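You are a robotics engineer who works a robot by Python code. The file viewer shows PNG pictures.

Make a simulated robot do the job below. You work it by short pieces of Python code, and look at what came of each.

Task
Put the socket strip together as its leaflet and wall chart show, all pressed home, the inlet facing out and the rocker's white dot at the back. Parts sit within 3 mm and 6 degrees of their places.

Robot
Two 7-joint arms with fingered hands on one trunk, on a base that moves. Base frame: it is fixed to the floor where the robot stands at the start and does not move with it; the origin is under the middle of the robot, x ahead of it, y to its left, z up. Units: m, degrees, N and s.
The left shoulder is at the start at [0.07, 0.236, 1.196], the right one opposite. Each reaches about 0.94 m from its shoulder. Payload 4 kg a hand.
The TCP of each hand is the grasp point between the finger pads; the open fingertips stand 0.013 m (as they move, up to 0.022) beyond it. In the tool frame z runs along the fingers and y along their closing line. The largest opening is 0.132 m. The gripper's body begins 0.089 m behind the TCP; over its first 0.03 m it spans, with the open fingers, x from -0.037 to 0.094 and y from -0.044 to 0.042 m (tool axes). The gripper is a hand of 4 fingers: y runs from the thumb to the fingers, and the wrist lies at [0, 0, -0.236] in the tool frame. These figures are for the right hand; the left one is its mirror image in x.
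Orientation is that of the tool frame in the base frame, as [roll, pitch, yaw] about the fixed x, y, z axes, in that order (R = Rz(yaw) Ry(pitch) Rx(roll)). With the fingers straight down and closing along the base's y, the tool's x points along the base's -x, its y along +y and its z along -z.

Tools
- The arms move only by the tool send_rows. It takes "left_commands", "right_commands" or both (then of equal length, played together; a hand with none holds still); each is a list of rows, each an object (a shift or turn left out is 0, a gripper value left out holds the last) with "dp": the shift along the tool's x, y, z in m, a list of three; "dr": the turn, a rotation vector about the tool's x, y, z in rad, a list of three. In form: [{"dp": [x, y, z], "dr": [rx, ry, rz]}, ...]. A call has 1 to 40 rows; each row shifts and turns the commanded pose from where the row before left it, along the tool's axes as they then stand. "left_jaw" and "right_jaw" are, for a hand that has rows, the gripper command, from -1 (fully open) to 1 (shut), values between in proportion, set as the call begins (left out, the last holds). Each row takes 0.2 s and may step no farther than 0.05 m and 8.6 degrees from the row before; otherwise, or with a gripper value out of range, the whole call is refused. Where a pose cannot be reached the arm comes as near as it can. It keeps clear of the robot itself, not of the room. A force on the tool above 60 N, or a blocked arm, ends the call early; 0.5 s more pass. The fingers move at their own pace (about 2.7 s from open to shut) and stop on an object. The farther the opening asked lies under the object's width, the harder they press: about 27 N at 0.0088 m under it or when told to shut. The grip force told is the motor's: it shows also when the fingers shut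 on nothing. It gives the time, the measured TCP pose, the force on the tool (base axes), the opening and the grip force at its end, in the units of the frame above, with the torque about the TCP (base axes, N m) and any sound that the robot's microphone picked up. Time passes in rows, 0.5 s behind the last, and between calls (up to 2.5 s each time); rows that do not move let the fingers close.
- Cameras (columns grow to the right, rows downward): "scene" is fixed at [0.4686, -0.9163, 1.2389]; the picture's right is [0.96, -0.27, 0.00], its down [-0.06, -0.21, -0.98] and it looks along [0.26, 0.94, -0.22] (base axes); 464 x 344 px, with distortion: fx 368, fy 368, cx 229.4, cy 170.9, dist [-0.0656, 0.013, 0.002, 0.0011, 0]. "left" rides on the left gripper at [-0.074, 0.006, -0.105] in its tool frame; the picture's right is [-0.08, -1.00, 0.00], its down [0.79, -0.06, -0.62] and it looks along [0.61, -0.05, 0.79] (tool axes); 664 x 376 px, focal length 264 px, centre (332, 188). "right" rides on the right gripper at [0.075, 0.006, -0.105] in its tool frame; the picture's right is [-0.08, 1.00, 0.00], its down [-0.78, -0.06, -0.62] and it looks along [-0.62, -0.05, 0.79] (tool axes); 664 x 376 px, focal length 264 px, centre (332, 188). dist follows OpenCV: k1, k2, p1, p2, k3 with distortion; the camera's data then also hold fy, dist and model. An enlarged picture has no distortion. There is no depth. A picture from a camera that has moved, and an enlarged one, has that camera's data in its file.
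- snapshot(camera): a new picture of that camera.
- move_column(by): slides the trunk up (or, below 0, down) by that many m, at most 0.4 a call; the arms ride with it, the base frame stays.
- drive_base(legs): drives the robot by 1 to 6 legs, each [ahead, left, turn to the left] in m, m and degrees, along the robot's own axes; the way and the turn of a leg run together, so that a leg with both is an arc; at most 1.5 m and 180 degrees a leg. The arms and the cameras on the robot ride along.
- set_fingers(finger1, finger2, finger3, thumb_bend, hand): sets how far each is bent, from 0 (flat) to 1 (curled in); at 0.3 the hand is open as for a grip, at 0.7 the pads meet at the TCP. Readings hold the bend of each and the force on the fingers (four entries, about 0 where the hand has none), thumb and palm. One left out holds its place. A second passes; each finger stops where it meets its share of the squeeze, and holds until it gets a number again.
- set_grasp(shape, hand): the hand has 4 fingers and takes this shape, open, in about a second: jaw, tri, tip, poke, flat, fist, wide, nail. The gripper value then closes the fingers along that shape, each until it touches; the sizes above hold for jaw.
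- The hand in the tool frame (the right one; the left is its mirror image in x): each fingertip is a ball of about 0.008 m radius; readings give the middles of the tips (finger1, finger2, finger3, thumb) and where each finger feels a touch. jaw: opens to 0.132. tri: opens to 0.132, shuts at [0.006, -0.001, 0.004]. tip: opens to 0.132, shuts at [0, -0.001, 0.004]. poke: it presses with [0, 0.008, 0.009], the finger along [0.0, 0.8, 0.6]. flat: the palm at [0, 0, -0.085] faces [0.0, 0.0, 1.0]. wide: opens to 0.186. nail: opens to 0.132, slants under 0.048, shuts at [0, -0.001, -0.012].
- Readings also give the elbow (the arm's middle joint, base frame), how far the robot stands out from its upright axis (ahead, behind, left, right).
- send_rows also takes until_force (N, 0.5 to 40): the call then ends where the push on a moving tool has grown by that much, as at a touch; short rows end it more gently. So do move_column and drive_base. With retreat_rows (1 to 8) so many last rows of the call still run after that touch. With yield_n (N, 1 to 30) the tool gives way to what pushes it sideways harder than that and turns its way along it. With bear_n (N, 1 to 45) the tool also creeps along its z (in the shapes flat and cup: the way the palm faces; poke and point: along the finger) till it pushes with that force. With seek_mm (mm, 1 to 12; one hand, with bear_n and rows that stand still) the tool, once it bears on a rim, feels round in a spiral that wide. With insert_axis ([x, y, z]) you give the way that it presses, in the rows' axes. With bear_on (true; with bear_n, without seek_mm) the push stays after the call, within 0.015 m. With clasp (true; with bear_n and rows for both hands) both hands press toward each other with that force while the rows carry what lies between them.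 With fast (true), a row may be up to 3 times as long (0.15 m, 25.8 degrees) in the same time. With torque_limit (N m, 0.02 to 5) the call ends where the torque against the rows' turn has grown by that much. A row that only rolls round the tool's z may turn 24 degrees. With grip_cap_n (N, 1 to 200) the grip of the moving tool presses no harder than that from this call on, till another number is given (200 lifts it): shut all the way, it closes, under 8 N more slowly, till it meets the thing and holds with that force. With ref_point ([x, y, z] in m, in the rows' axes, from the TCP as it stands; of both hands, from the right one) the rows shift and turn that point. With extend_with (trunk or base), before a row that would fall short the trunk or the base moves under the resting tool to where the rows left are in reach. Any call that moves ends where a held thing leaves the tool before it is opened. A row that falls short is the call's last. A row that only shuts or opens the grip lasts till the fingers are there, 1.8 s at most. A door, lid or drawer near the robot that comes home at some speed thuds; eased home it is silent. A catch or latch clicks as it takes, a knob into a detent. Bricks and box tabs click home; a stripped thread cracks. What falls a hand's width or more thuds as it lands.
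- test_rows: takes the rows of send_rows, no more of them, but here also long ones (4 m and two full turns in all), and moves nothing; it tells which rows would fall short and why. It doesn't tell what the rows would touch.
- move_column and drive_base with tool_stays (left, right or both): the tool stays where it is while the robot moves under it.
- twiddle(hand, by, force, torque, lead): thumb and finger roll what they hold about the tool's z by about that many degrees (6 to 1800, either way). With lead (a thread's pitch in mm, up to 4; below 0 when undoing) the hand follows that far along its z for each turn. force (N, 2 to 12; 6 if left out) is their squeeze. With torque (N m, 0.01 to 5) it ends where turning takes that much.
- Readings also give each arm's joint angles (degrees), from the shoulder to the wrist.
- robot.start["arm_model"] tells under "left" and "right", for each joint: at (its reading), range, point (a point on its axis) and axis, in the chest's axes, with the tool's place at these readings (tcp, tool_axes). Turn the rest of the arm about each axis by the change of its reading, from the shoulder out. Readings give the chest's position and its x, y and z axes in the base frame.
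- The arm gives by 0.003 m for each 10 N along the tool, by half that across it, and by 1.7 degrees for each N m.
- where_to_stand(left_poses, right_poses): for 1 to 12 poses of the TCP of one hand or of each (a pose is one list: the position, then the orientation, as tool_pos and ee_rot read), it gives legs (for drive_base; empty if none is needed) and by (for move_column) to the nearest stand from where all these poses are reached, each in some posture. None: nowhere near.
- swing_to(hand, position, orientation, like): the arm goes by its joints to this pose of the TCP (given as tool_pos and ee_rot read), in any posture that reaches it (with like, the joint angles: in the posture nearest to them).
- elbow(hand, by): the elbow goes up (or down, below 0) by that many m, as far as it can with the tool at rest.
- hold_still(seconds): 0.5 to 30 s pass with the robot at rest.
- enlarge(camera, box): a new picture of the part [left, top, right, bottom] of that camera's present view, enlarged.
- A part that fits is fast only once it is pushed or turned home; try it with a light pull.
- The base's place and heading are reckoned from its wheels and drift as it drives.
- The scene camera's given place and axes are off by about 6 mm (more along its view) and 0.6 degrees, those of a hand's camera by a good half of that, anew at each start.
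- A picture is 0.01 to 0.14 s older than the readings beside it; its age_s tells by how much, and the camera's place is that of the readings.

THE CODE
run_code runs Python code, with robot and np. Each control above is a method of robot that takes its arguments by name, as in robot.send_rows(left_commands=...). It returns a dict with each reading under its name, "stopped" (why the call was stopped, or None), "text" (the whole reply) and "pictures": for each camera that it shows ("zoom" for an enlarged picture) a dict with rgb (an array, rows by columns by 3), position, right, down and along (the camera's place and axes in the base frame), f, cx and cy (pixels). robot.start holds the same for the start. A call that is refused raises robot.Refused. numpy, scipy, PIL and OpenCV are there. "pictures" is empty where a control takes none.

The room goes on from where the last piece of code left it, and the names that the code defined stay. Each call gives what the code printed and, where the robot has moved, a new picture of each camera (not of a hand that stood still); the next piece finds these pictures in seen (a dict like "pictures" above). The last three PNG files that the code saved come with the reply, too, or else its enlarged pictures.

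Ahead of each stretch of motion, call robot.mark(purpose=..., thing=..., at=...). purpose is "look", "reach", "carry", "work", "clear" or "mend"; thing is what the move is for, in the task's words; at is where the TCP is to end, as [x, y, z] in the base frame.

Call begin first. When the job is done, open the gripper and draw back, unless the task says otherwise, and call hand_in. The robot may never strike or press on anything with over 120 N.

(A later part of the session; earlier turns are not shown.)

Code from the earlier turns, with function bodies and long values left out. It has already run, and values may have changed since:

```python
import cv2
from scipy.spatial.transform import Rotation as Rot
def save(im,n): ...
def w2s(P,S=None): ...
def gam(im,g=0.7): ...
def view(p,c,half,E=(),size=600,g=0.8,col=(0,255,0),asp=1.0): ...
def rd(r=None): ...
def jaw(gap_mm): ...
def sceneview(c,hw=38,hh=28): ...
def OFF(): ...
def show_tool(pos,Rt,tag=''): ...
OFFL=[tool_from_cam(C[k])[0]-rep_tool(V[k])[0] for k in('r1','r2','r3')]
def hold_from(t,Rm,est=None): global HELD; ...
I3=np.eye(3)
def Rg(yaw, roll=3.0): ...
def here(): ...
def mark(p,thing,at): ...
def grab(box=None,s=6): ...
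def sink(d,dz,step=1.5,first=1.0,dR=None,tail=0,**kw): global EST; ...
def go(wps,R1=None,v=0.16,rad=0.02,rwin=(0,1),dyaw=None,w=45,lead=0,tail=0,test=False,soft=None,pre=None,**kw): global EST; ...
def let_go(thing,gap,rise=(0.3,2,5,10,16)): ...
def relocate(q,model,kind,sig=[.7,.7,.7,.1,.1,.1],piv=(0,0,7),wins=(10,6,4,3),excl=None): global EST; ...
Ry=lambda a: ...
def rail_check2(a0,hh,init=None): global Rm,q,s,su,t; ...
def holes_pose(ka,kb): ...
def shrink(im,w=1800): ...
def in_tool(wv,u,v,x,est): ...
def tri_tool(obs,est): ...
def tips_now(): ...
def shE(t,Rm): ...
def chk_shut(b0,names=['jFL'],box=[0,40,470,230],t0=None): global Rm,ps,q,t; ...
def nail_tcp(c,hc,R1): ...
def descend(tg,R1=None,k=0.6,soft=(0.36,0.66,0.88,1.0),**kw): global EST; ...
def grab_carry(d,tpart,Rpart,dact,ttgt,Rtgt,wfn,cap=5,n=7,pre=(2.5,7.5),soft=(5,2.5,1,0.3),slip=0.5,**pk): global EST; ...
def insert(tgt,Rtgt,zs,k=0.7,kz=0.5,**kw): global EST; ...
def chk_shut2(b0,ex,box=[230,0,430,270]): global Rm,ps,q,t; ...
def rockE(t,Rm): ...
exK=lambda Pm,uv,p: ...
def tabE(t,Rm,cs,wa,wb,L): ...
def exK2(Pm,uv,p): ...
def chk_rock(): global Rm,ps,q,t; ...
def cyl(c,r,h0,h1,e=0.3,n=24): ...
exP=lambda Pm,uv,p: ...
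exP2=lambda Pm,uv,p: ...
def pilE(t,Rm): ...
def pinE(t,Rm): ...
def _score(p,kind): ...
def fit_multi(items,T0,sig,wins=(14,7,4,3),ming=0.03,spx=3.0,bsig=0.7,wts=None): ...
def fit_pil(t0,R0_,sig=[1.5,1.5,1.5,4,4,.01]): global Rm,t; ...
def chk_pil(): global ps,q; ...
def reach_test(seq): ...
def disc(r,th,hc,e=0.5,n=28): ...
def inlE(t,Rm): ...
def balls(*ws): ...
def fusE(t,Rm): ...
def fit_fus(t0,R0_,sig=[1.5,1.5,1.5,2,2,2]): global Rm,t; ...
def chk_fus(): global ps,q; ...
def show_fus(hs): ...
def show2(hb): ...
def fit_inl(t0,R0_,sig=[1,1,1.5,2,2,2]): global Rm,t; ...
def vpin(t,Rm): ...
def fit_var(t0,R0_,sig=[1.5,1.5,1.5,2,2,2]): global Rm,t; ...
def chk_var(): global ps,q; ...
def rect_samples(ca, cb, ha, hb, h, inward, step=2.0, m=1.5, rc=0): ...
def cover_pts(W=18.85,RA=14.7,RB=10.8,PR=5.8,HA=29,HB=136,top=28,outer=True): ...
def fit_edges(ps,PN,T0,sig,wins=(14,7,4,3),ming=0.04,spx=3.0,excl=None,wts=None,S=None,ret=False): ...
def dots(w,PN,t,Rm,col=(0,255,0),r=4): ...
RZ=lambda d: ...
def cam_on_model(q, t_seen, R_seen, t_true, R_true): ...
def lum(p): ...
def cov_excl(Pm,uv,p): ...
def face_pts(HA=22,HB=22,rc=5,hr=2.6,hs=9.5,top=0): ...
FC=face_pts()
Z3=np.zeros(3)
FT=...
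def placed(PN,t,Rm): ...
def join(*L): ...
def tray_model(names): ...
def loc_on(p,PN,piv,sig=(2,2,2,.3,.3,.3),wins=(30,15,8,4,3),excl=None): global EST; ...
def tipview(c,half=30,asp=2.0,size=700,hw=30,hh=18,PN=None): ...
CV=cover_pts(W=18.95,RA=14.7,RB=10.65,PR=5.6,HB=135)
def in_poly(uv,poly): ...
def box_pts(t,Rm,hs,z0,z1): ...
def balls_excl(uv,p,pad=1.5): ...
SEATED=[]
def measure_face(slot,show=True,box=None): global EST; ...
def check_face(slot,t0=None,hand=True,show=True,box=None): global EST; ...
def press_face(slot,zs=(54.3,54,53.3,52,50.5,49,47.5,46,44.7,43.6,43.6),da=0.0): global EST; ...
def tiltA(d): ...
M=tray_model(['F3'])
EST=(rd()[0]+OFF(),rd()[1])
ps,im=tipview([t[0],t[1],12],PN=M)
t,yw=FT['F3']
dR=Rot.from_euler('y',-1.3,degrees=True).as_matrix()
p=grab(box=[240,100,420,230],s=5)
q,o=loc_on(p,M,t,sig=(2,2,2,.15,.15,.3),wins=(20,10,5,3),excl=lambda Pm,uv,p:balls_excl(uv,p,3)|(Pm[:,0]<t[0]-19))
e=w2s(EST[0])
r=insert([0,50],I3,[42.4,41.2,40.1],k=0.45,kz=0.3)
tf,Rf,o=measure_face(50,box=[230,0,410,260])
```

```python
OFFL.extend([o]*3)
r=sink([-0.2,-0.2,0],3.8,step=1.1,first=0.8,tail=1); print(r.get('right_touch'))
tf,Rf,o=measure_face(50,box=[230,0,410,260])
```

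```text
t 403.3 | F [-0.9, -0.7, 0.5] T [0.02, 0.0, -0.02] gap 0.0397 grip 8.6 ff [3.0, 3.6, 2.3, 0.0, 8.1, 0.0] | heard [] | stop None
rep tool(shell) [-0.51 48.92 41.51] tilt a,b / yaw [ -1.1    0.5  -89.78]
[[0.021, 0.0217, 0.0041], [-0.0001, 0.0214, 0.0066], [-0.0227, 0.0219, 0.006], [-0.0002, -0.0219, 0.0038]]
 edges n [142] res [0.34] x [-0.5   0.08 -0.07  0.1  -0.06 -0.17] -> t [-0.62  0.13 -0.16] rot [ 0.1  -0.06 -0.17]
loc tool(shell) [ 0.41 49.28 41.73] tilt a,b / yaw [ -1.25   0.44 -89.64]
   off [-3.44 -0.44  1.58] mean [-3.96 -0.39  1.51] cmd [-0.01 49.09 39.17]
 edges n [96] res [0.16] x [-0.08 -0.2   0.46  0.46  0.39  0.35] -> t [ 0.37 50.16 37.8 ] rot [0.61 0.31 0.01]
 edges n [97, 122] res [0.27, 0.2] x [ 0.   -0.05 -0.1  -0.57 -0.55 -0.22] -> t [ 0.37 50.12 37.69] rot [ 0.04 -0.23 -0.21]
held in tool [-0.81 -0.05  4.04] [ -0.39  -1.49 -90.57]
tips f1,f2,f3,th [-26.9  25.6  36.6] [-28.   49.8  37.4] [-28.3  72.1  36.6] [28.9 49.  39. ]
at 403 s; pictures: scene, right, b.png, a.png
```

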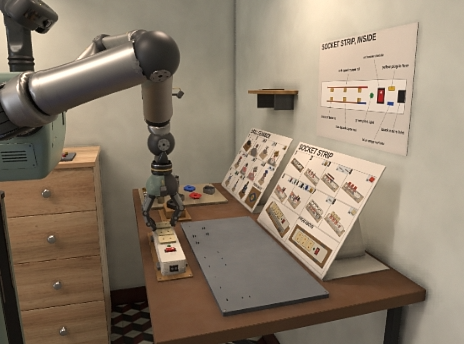

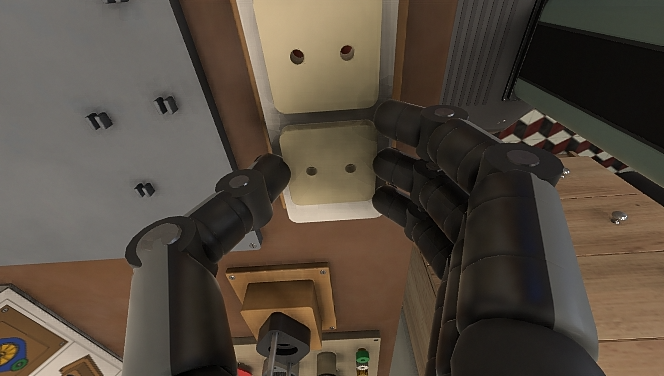

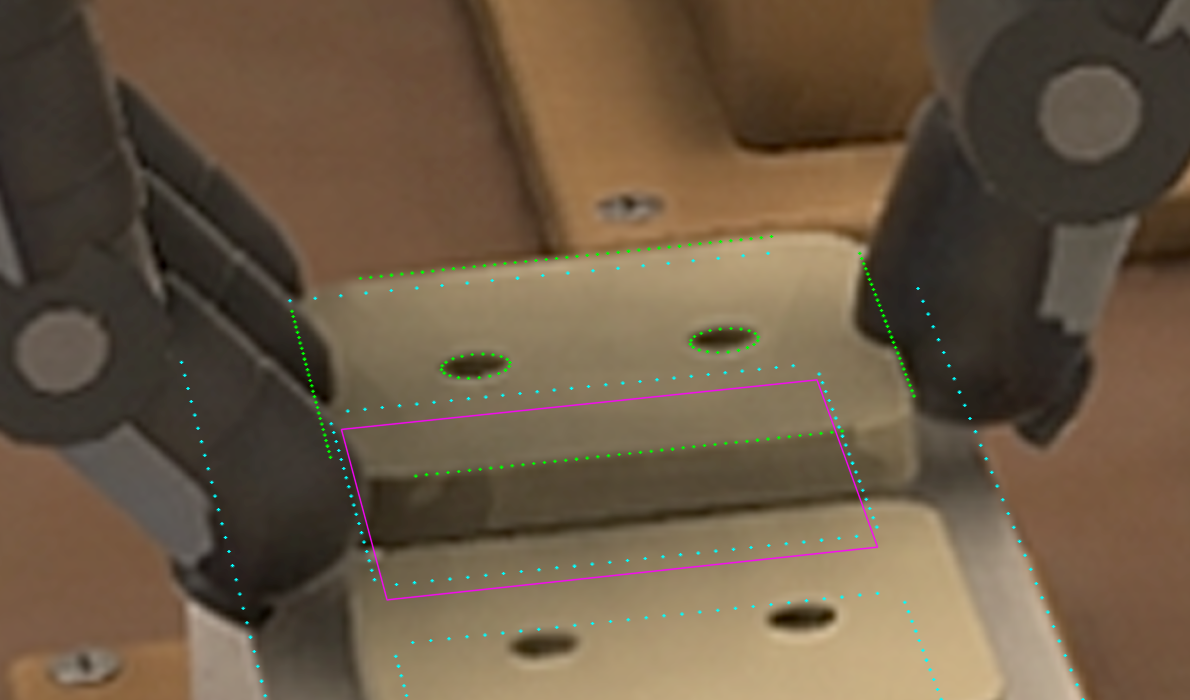

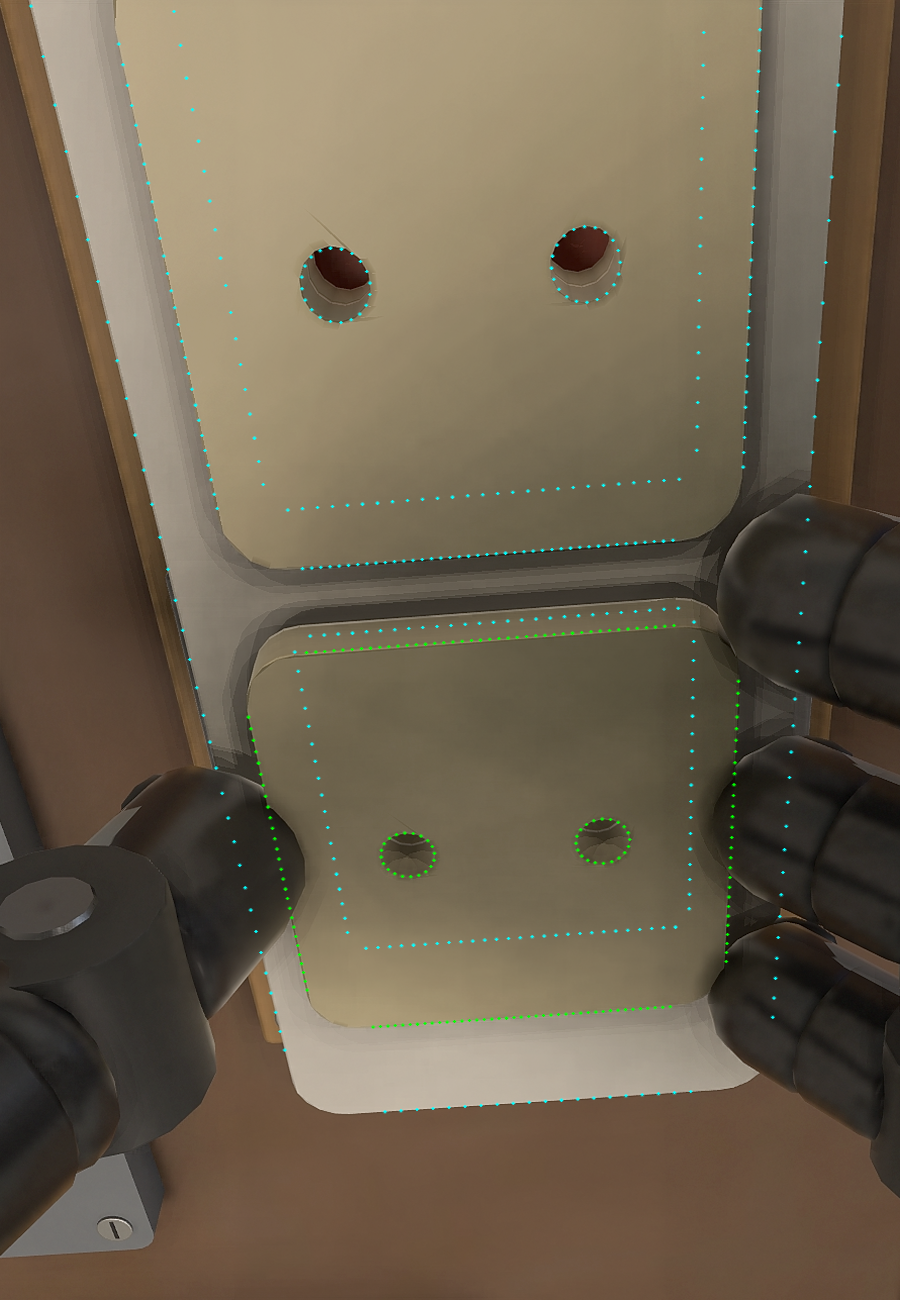

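```python
OFFL.extend([o]*3)
r=let_go('face',50,rise=(0,0.5,4,9,12.8,14.3)); EST=(rd()[0]+OFF(),rd()[1]); show_tool(*EST,'rep')
tf,Rf,_=check_face(50,hand=False)
if tf[2]<36.2 and abs(tf[0])<0.8 and w2s(EST[0])[2]>52.3:
    r=press_face(50,zs=(53.4,53.3,53,52,50.5,49,47.5,46,44.5,43,43),da=-1.5)
    tf,Rf,_=check_face(50,[0,50,34.3],hand=False)
```

```text
t 405.7 | F [-0.4, 0.1, -0.7] T [0.03, -0.01, -0.01] gap 0.0498 grip 0.1 ff [0.0, 0.0, 0.0, 0.1, 0.0, 0.0] | heard [] | stop None
rep tool(shell) [ 0.85 48.71 53.75] tilt a,b / yaw [ -1.1    0.5  -89.78]
 edges n [135] res [0.29] x [-0.14  0.    0.82  1.79 -0.23 -0.03] -> t [-0.14 50.   35.82] rot [ 1.79 -0.23 -0.03]
tips f1,f2,f3,th [-31.8  26.2  49.5] [-32.2  48.7  49.1] [-32.3  71.3  49. ] [35.4 48.8 49.1]
t 408.4 | F [-1.3, -0.9, 6.0] T [0.01, -0.05, -0.04] gap 0.0106 grip 0.1 ff [0.3, 0.0, 0.1, 0.1, 6.1, 0.0] | heard ['snap'] | stop None
rep tool(shell) [-1.84 48.95 47.15] tilt a,b / yaw [ -1.     0.4  -89.88]
[None, None, None, [0.0027, -0.0149, 0.0137]]
 edges n [37] res [0.47] x [-0.   -0.   -0.17  0.76  0.15 -0.  ] -> t [-0.   50.   34.13] rot [ 0.76  0.15 -0.  ]
tips f1,f2,f3,th [-14.4  26.2  42.2] [-14.7  49.1  41.9] [-15.3  71.9  41.5] [10.8 48.9 43.4]
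at 408 s; pictures: scene, right, b.png
```

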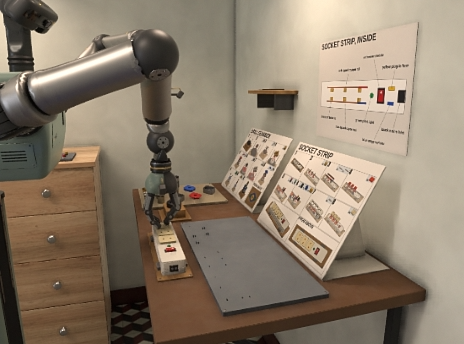

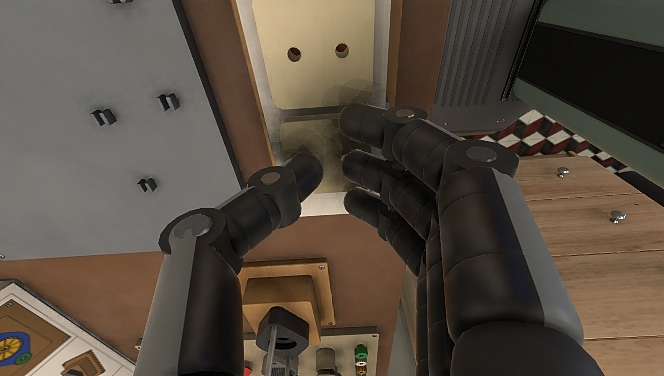

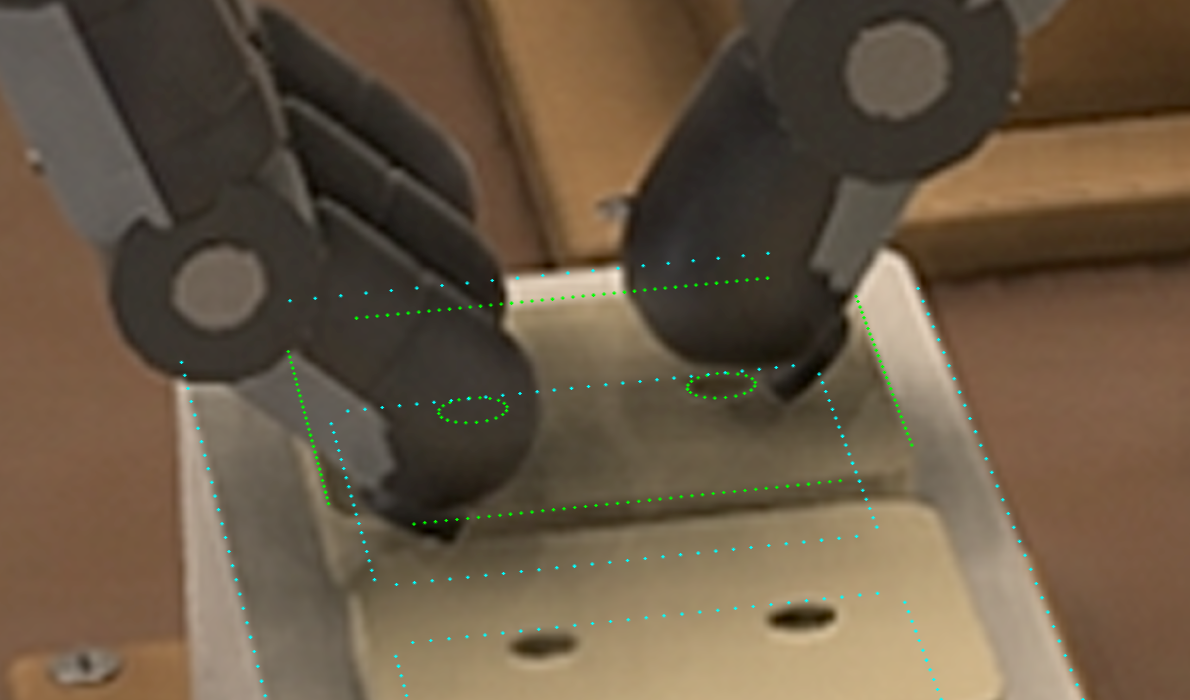

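```python
SEATED.append(50); h=here(); g=np.array([-10,-115,200.])
mark('clear','socket strip',g)
r=go([[h[0],h[1]-3,110],g],Rg(270,0),v=0.17,rad=0.04,pre=(6,12),right_jaw=-1.0)
M_=join(CV,*[placed(FC,np.array([0,b,34.]),I3) for b in SEATED])
p=grab(box=[260,0,400,230],s=6)
def ex_c(Pm,uv,p):
    o=((Pm[:,1]<-82)&(Pm[:,1]>-94)&(np.abs(Pm[:,0])<7))|((Pm[:,2]<30)&(np.abs(Pm[:,0])<25)&(Pm[:,1]>-75)&(Pm[:,1]<90)); return o
q,o=loc_on(p,M_,[0,-20,30],wins=(20,10,5,3),excl=ex_c)
ps=sceneview([0,-50,22],hw=34,hh=36)
for b in SEATED: fit_edges([q,ps],FC,(np.array([0,b,34.]),I3,Z3),[1,1,1,2,2,2],wins=(5,3,2),ming=0.02)
fit_edges([ps],CV,(Z3,I3,np.array([0,-44,28.])),[1,.1,2,.5,.5,.5],wins=(5,3),excl=ex_c)
save(gam(q['rgb'],0.9),'a.png'); w=view(ps,[0,-70,22],70,size=1000); save(w['rgb'],'b.png')
```

```text
t 411.5 | F [-0.3, 0.5, -0.2] T [0.0, 0.01, 0.01] gap 0.132 grip 0.1 ff [0.1, 0.0, 0.0, 0.0, 0.0, 0.0] | heard [] | stop None
rep tool(shell) [  -6.3  -117.6   201.95] tilt a,b / yaw [ -0.8    0.   -89.78]
 edges n [771] res [0.19] x [ 1.11  0.48  0.49  0.09  0.03 -0.04] -> t [1.1  0.52 0.52] rot [ 0.09  0.03 -0.04]
loc tool(shell) [  -7.52 -116.51  201.09] tilt a,b / yaw [ -0.76   0.1  -89.66]
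   off [-4.73 -0.33  1.  ] mean [-3.59 -0.08  1.35] cmd [ -10. -115.  200.]
 edges n [178, 178] res [0.15, 0.17] x [-0.03 -0.06  0.1   0.1   0.13 -0.19] -> t [ -0.03 -50.06  34.1 ] rot [ 0.1   0.13 -0.19]
 edges n [178, 177] res [0.11, 0.16] x [-0.03 -0.08  0.14  0.13  0.07 -0.11] -> t [-0.03 -0.08 34.14] rot [ 0.13  0.07 -0.11]
 edges n [136, 121] res [0.12, 0.15] x [-0.01 -0.04  0.09  0.07 -0.03  0.14] -> t [-0.01 49.96 34.09] rot [ 0.07 -0.03  0.14]
 edges n [272] res [0.13] x [ 0.01 -0.    0.03  0.06 -0.16  0.04] -> t [0.05 0.03 0.08] rot [ 0.06 -0.16  0.04]
at 412 s; pictures: scene, right, a.png, b.png
```

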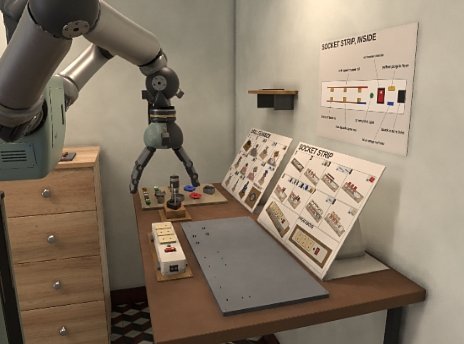

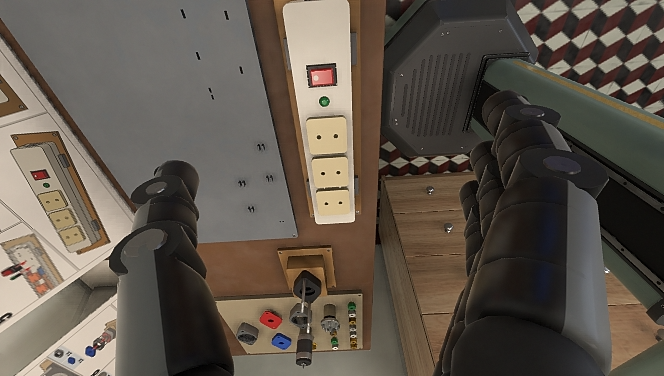

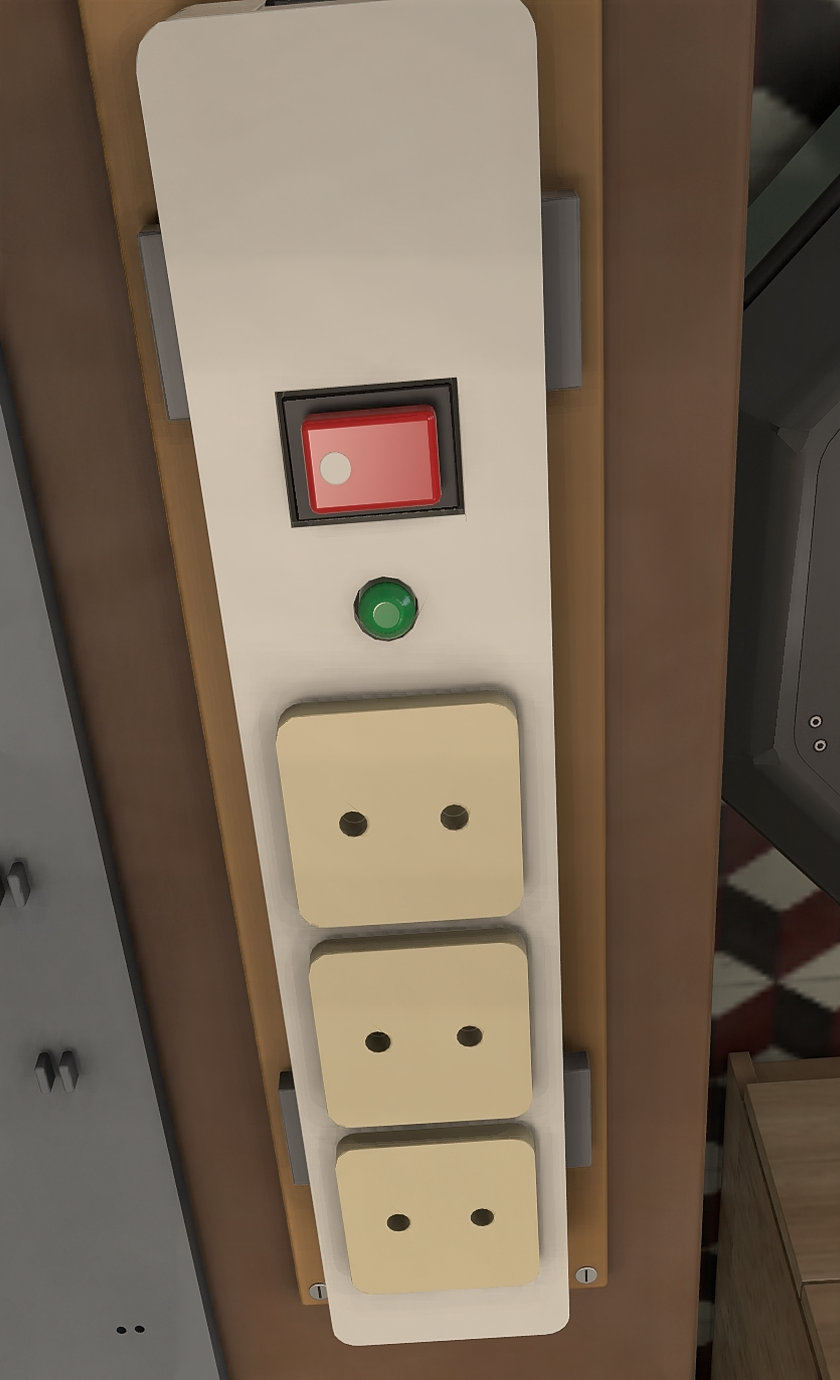

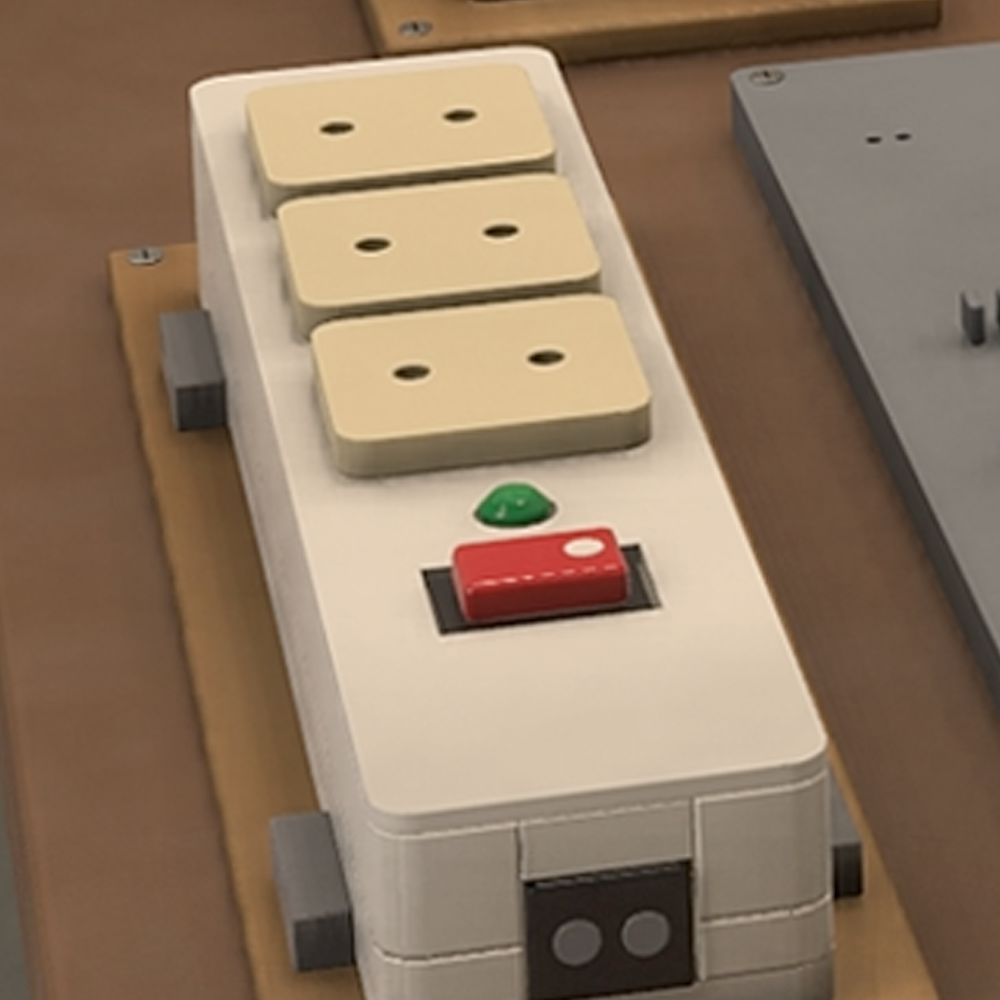

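```python
a=robot.enlarge(camera='scene',box=[255,140,395,290])['pictures']['zoom']['rgb']
b=robot.enlarge(camera='scene',box=[275,215,345,285])['pictures']['zoom']['rgb']
save(np.hstack([cv2.resize(a,(840,900),interpolation=cv2.INTER_CUBIC),cv2.resize(b,(900,900),interpolation=cv2.INTER_CUBIC)]),'a.png')
s0=robot.start['pictures']['scene']['rgb']; s1=robot.snapshot(camera='scene')['pictures']['scene']['rgb']
save(np.hstack([cv2.resize(x[110:344,110:440],None,fx=2.8,fy=2.8,interpolation=cv2.INTER_CUBIC) for x in(s0,s1)]),'b.png')
```

```text
at 412 s; pictures: a.png, b.png
```

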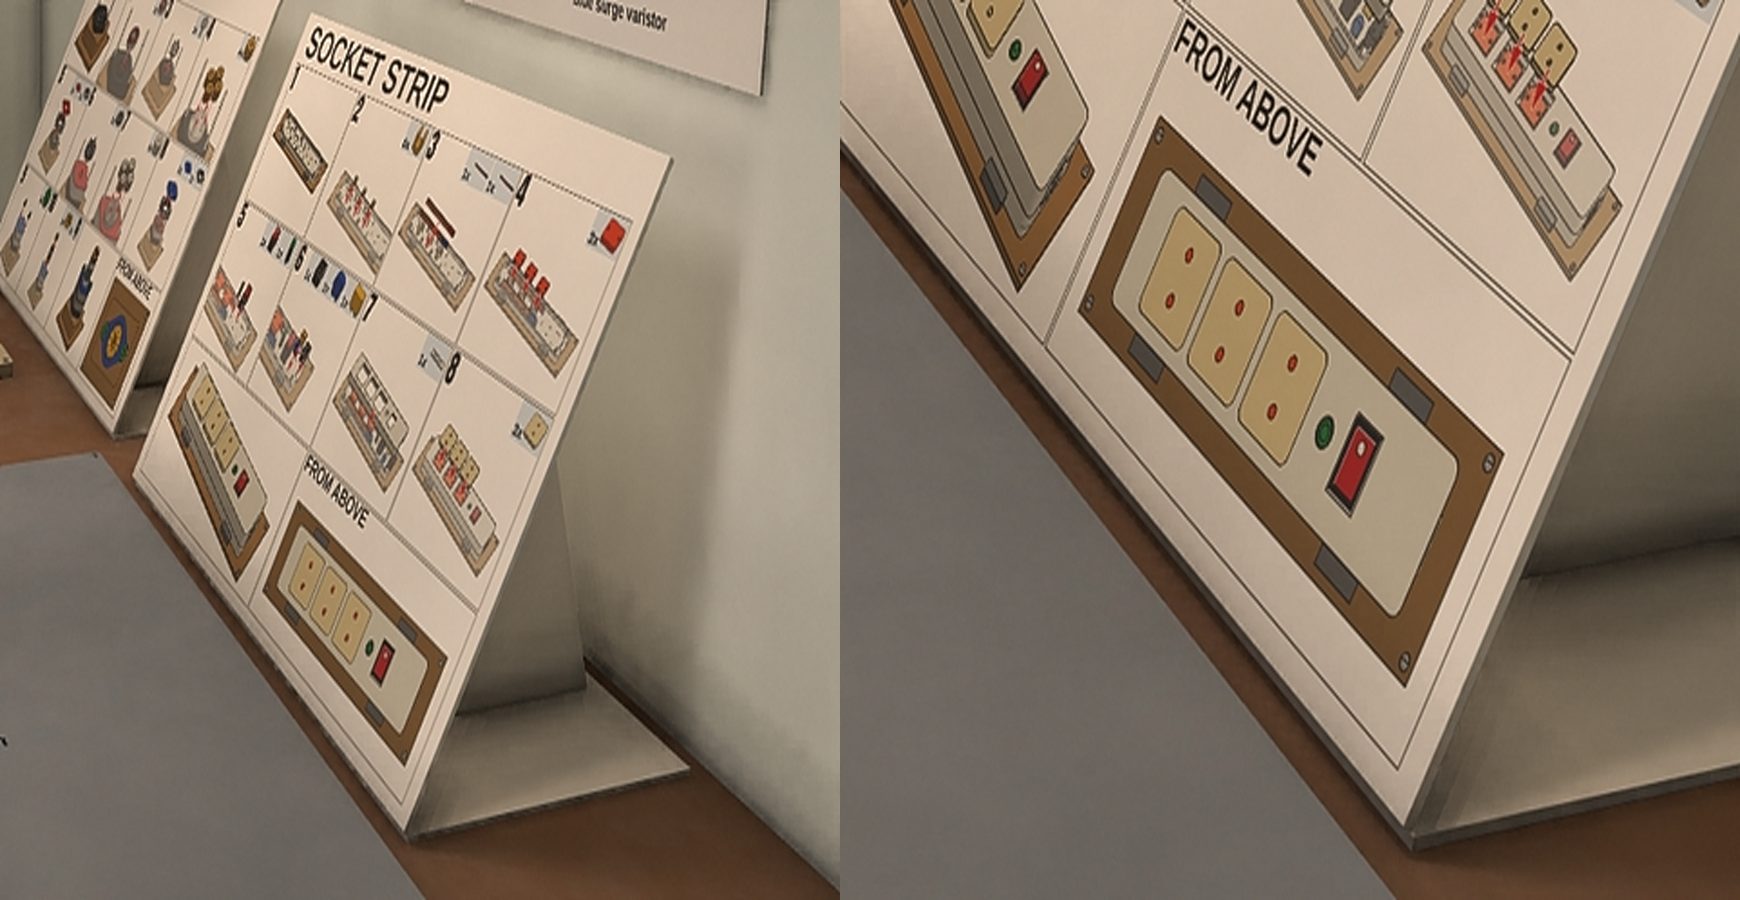

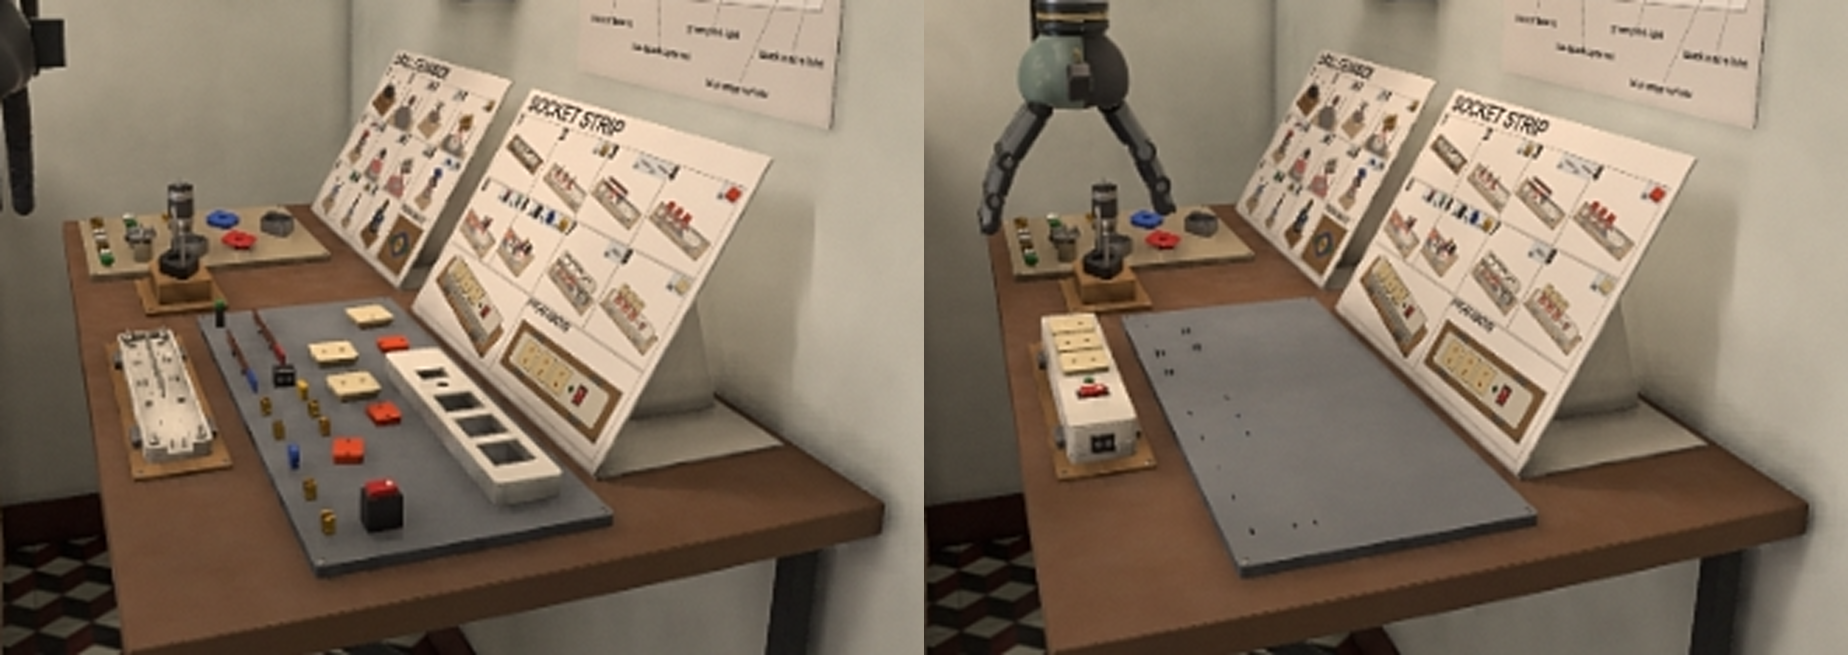

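Request:
hand_in()

```text
Handed in.
```

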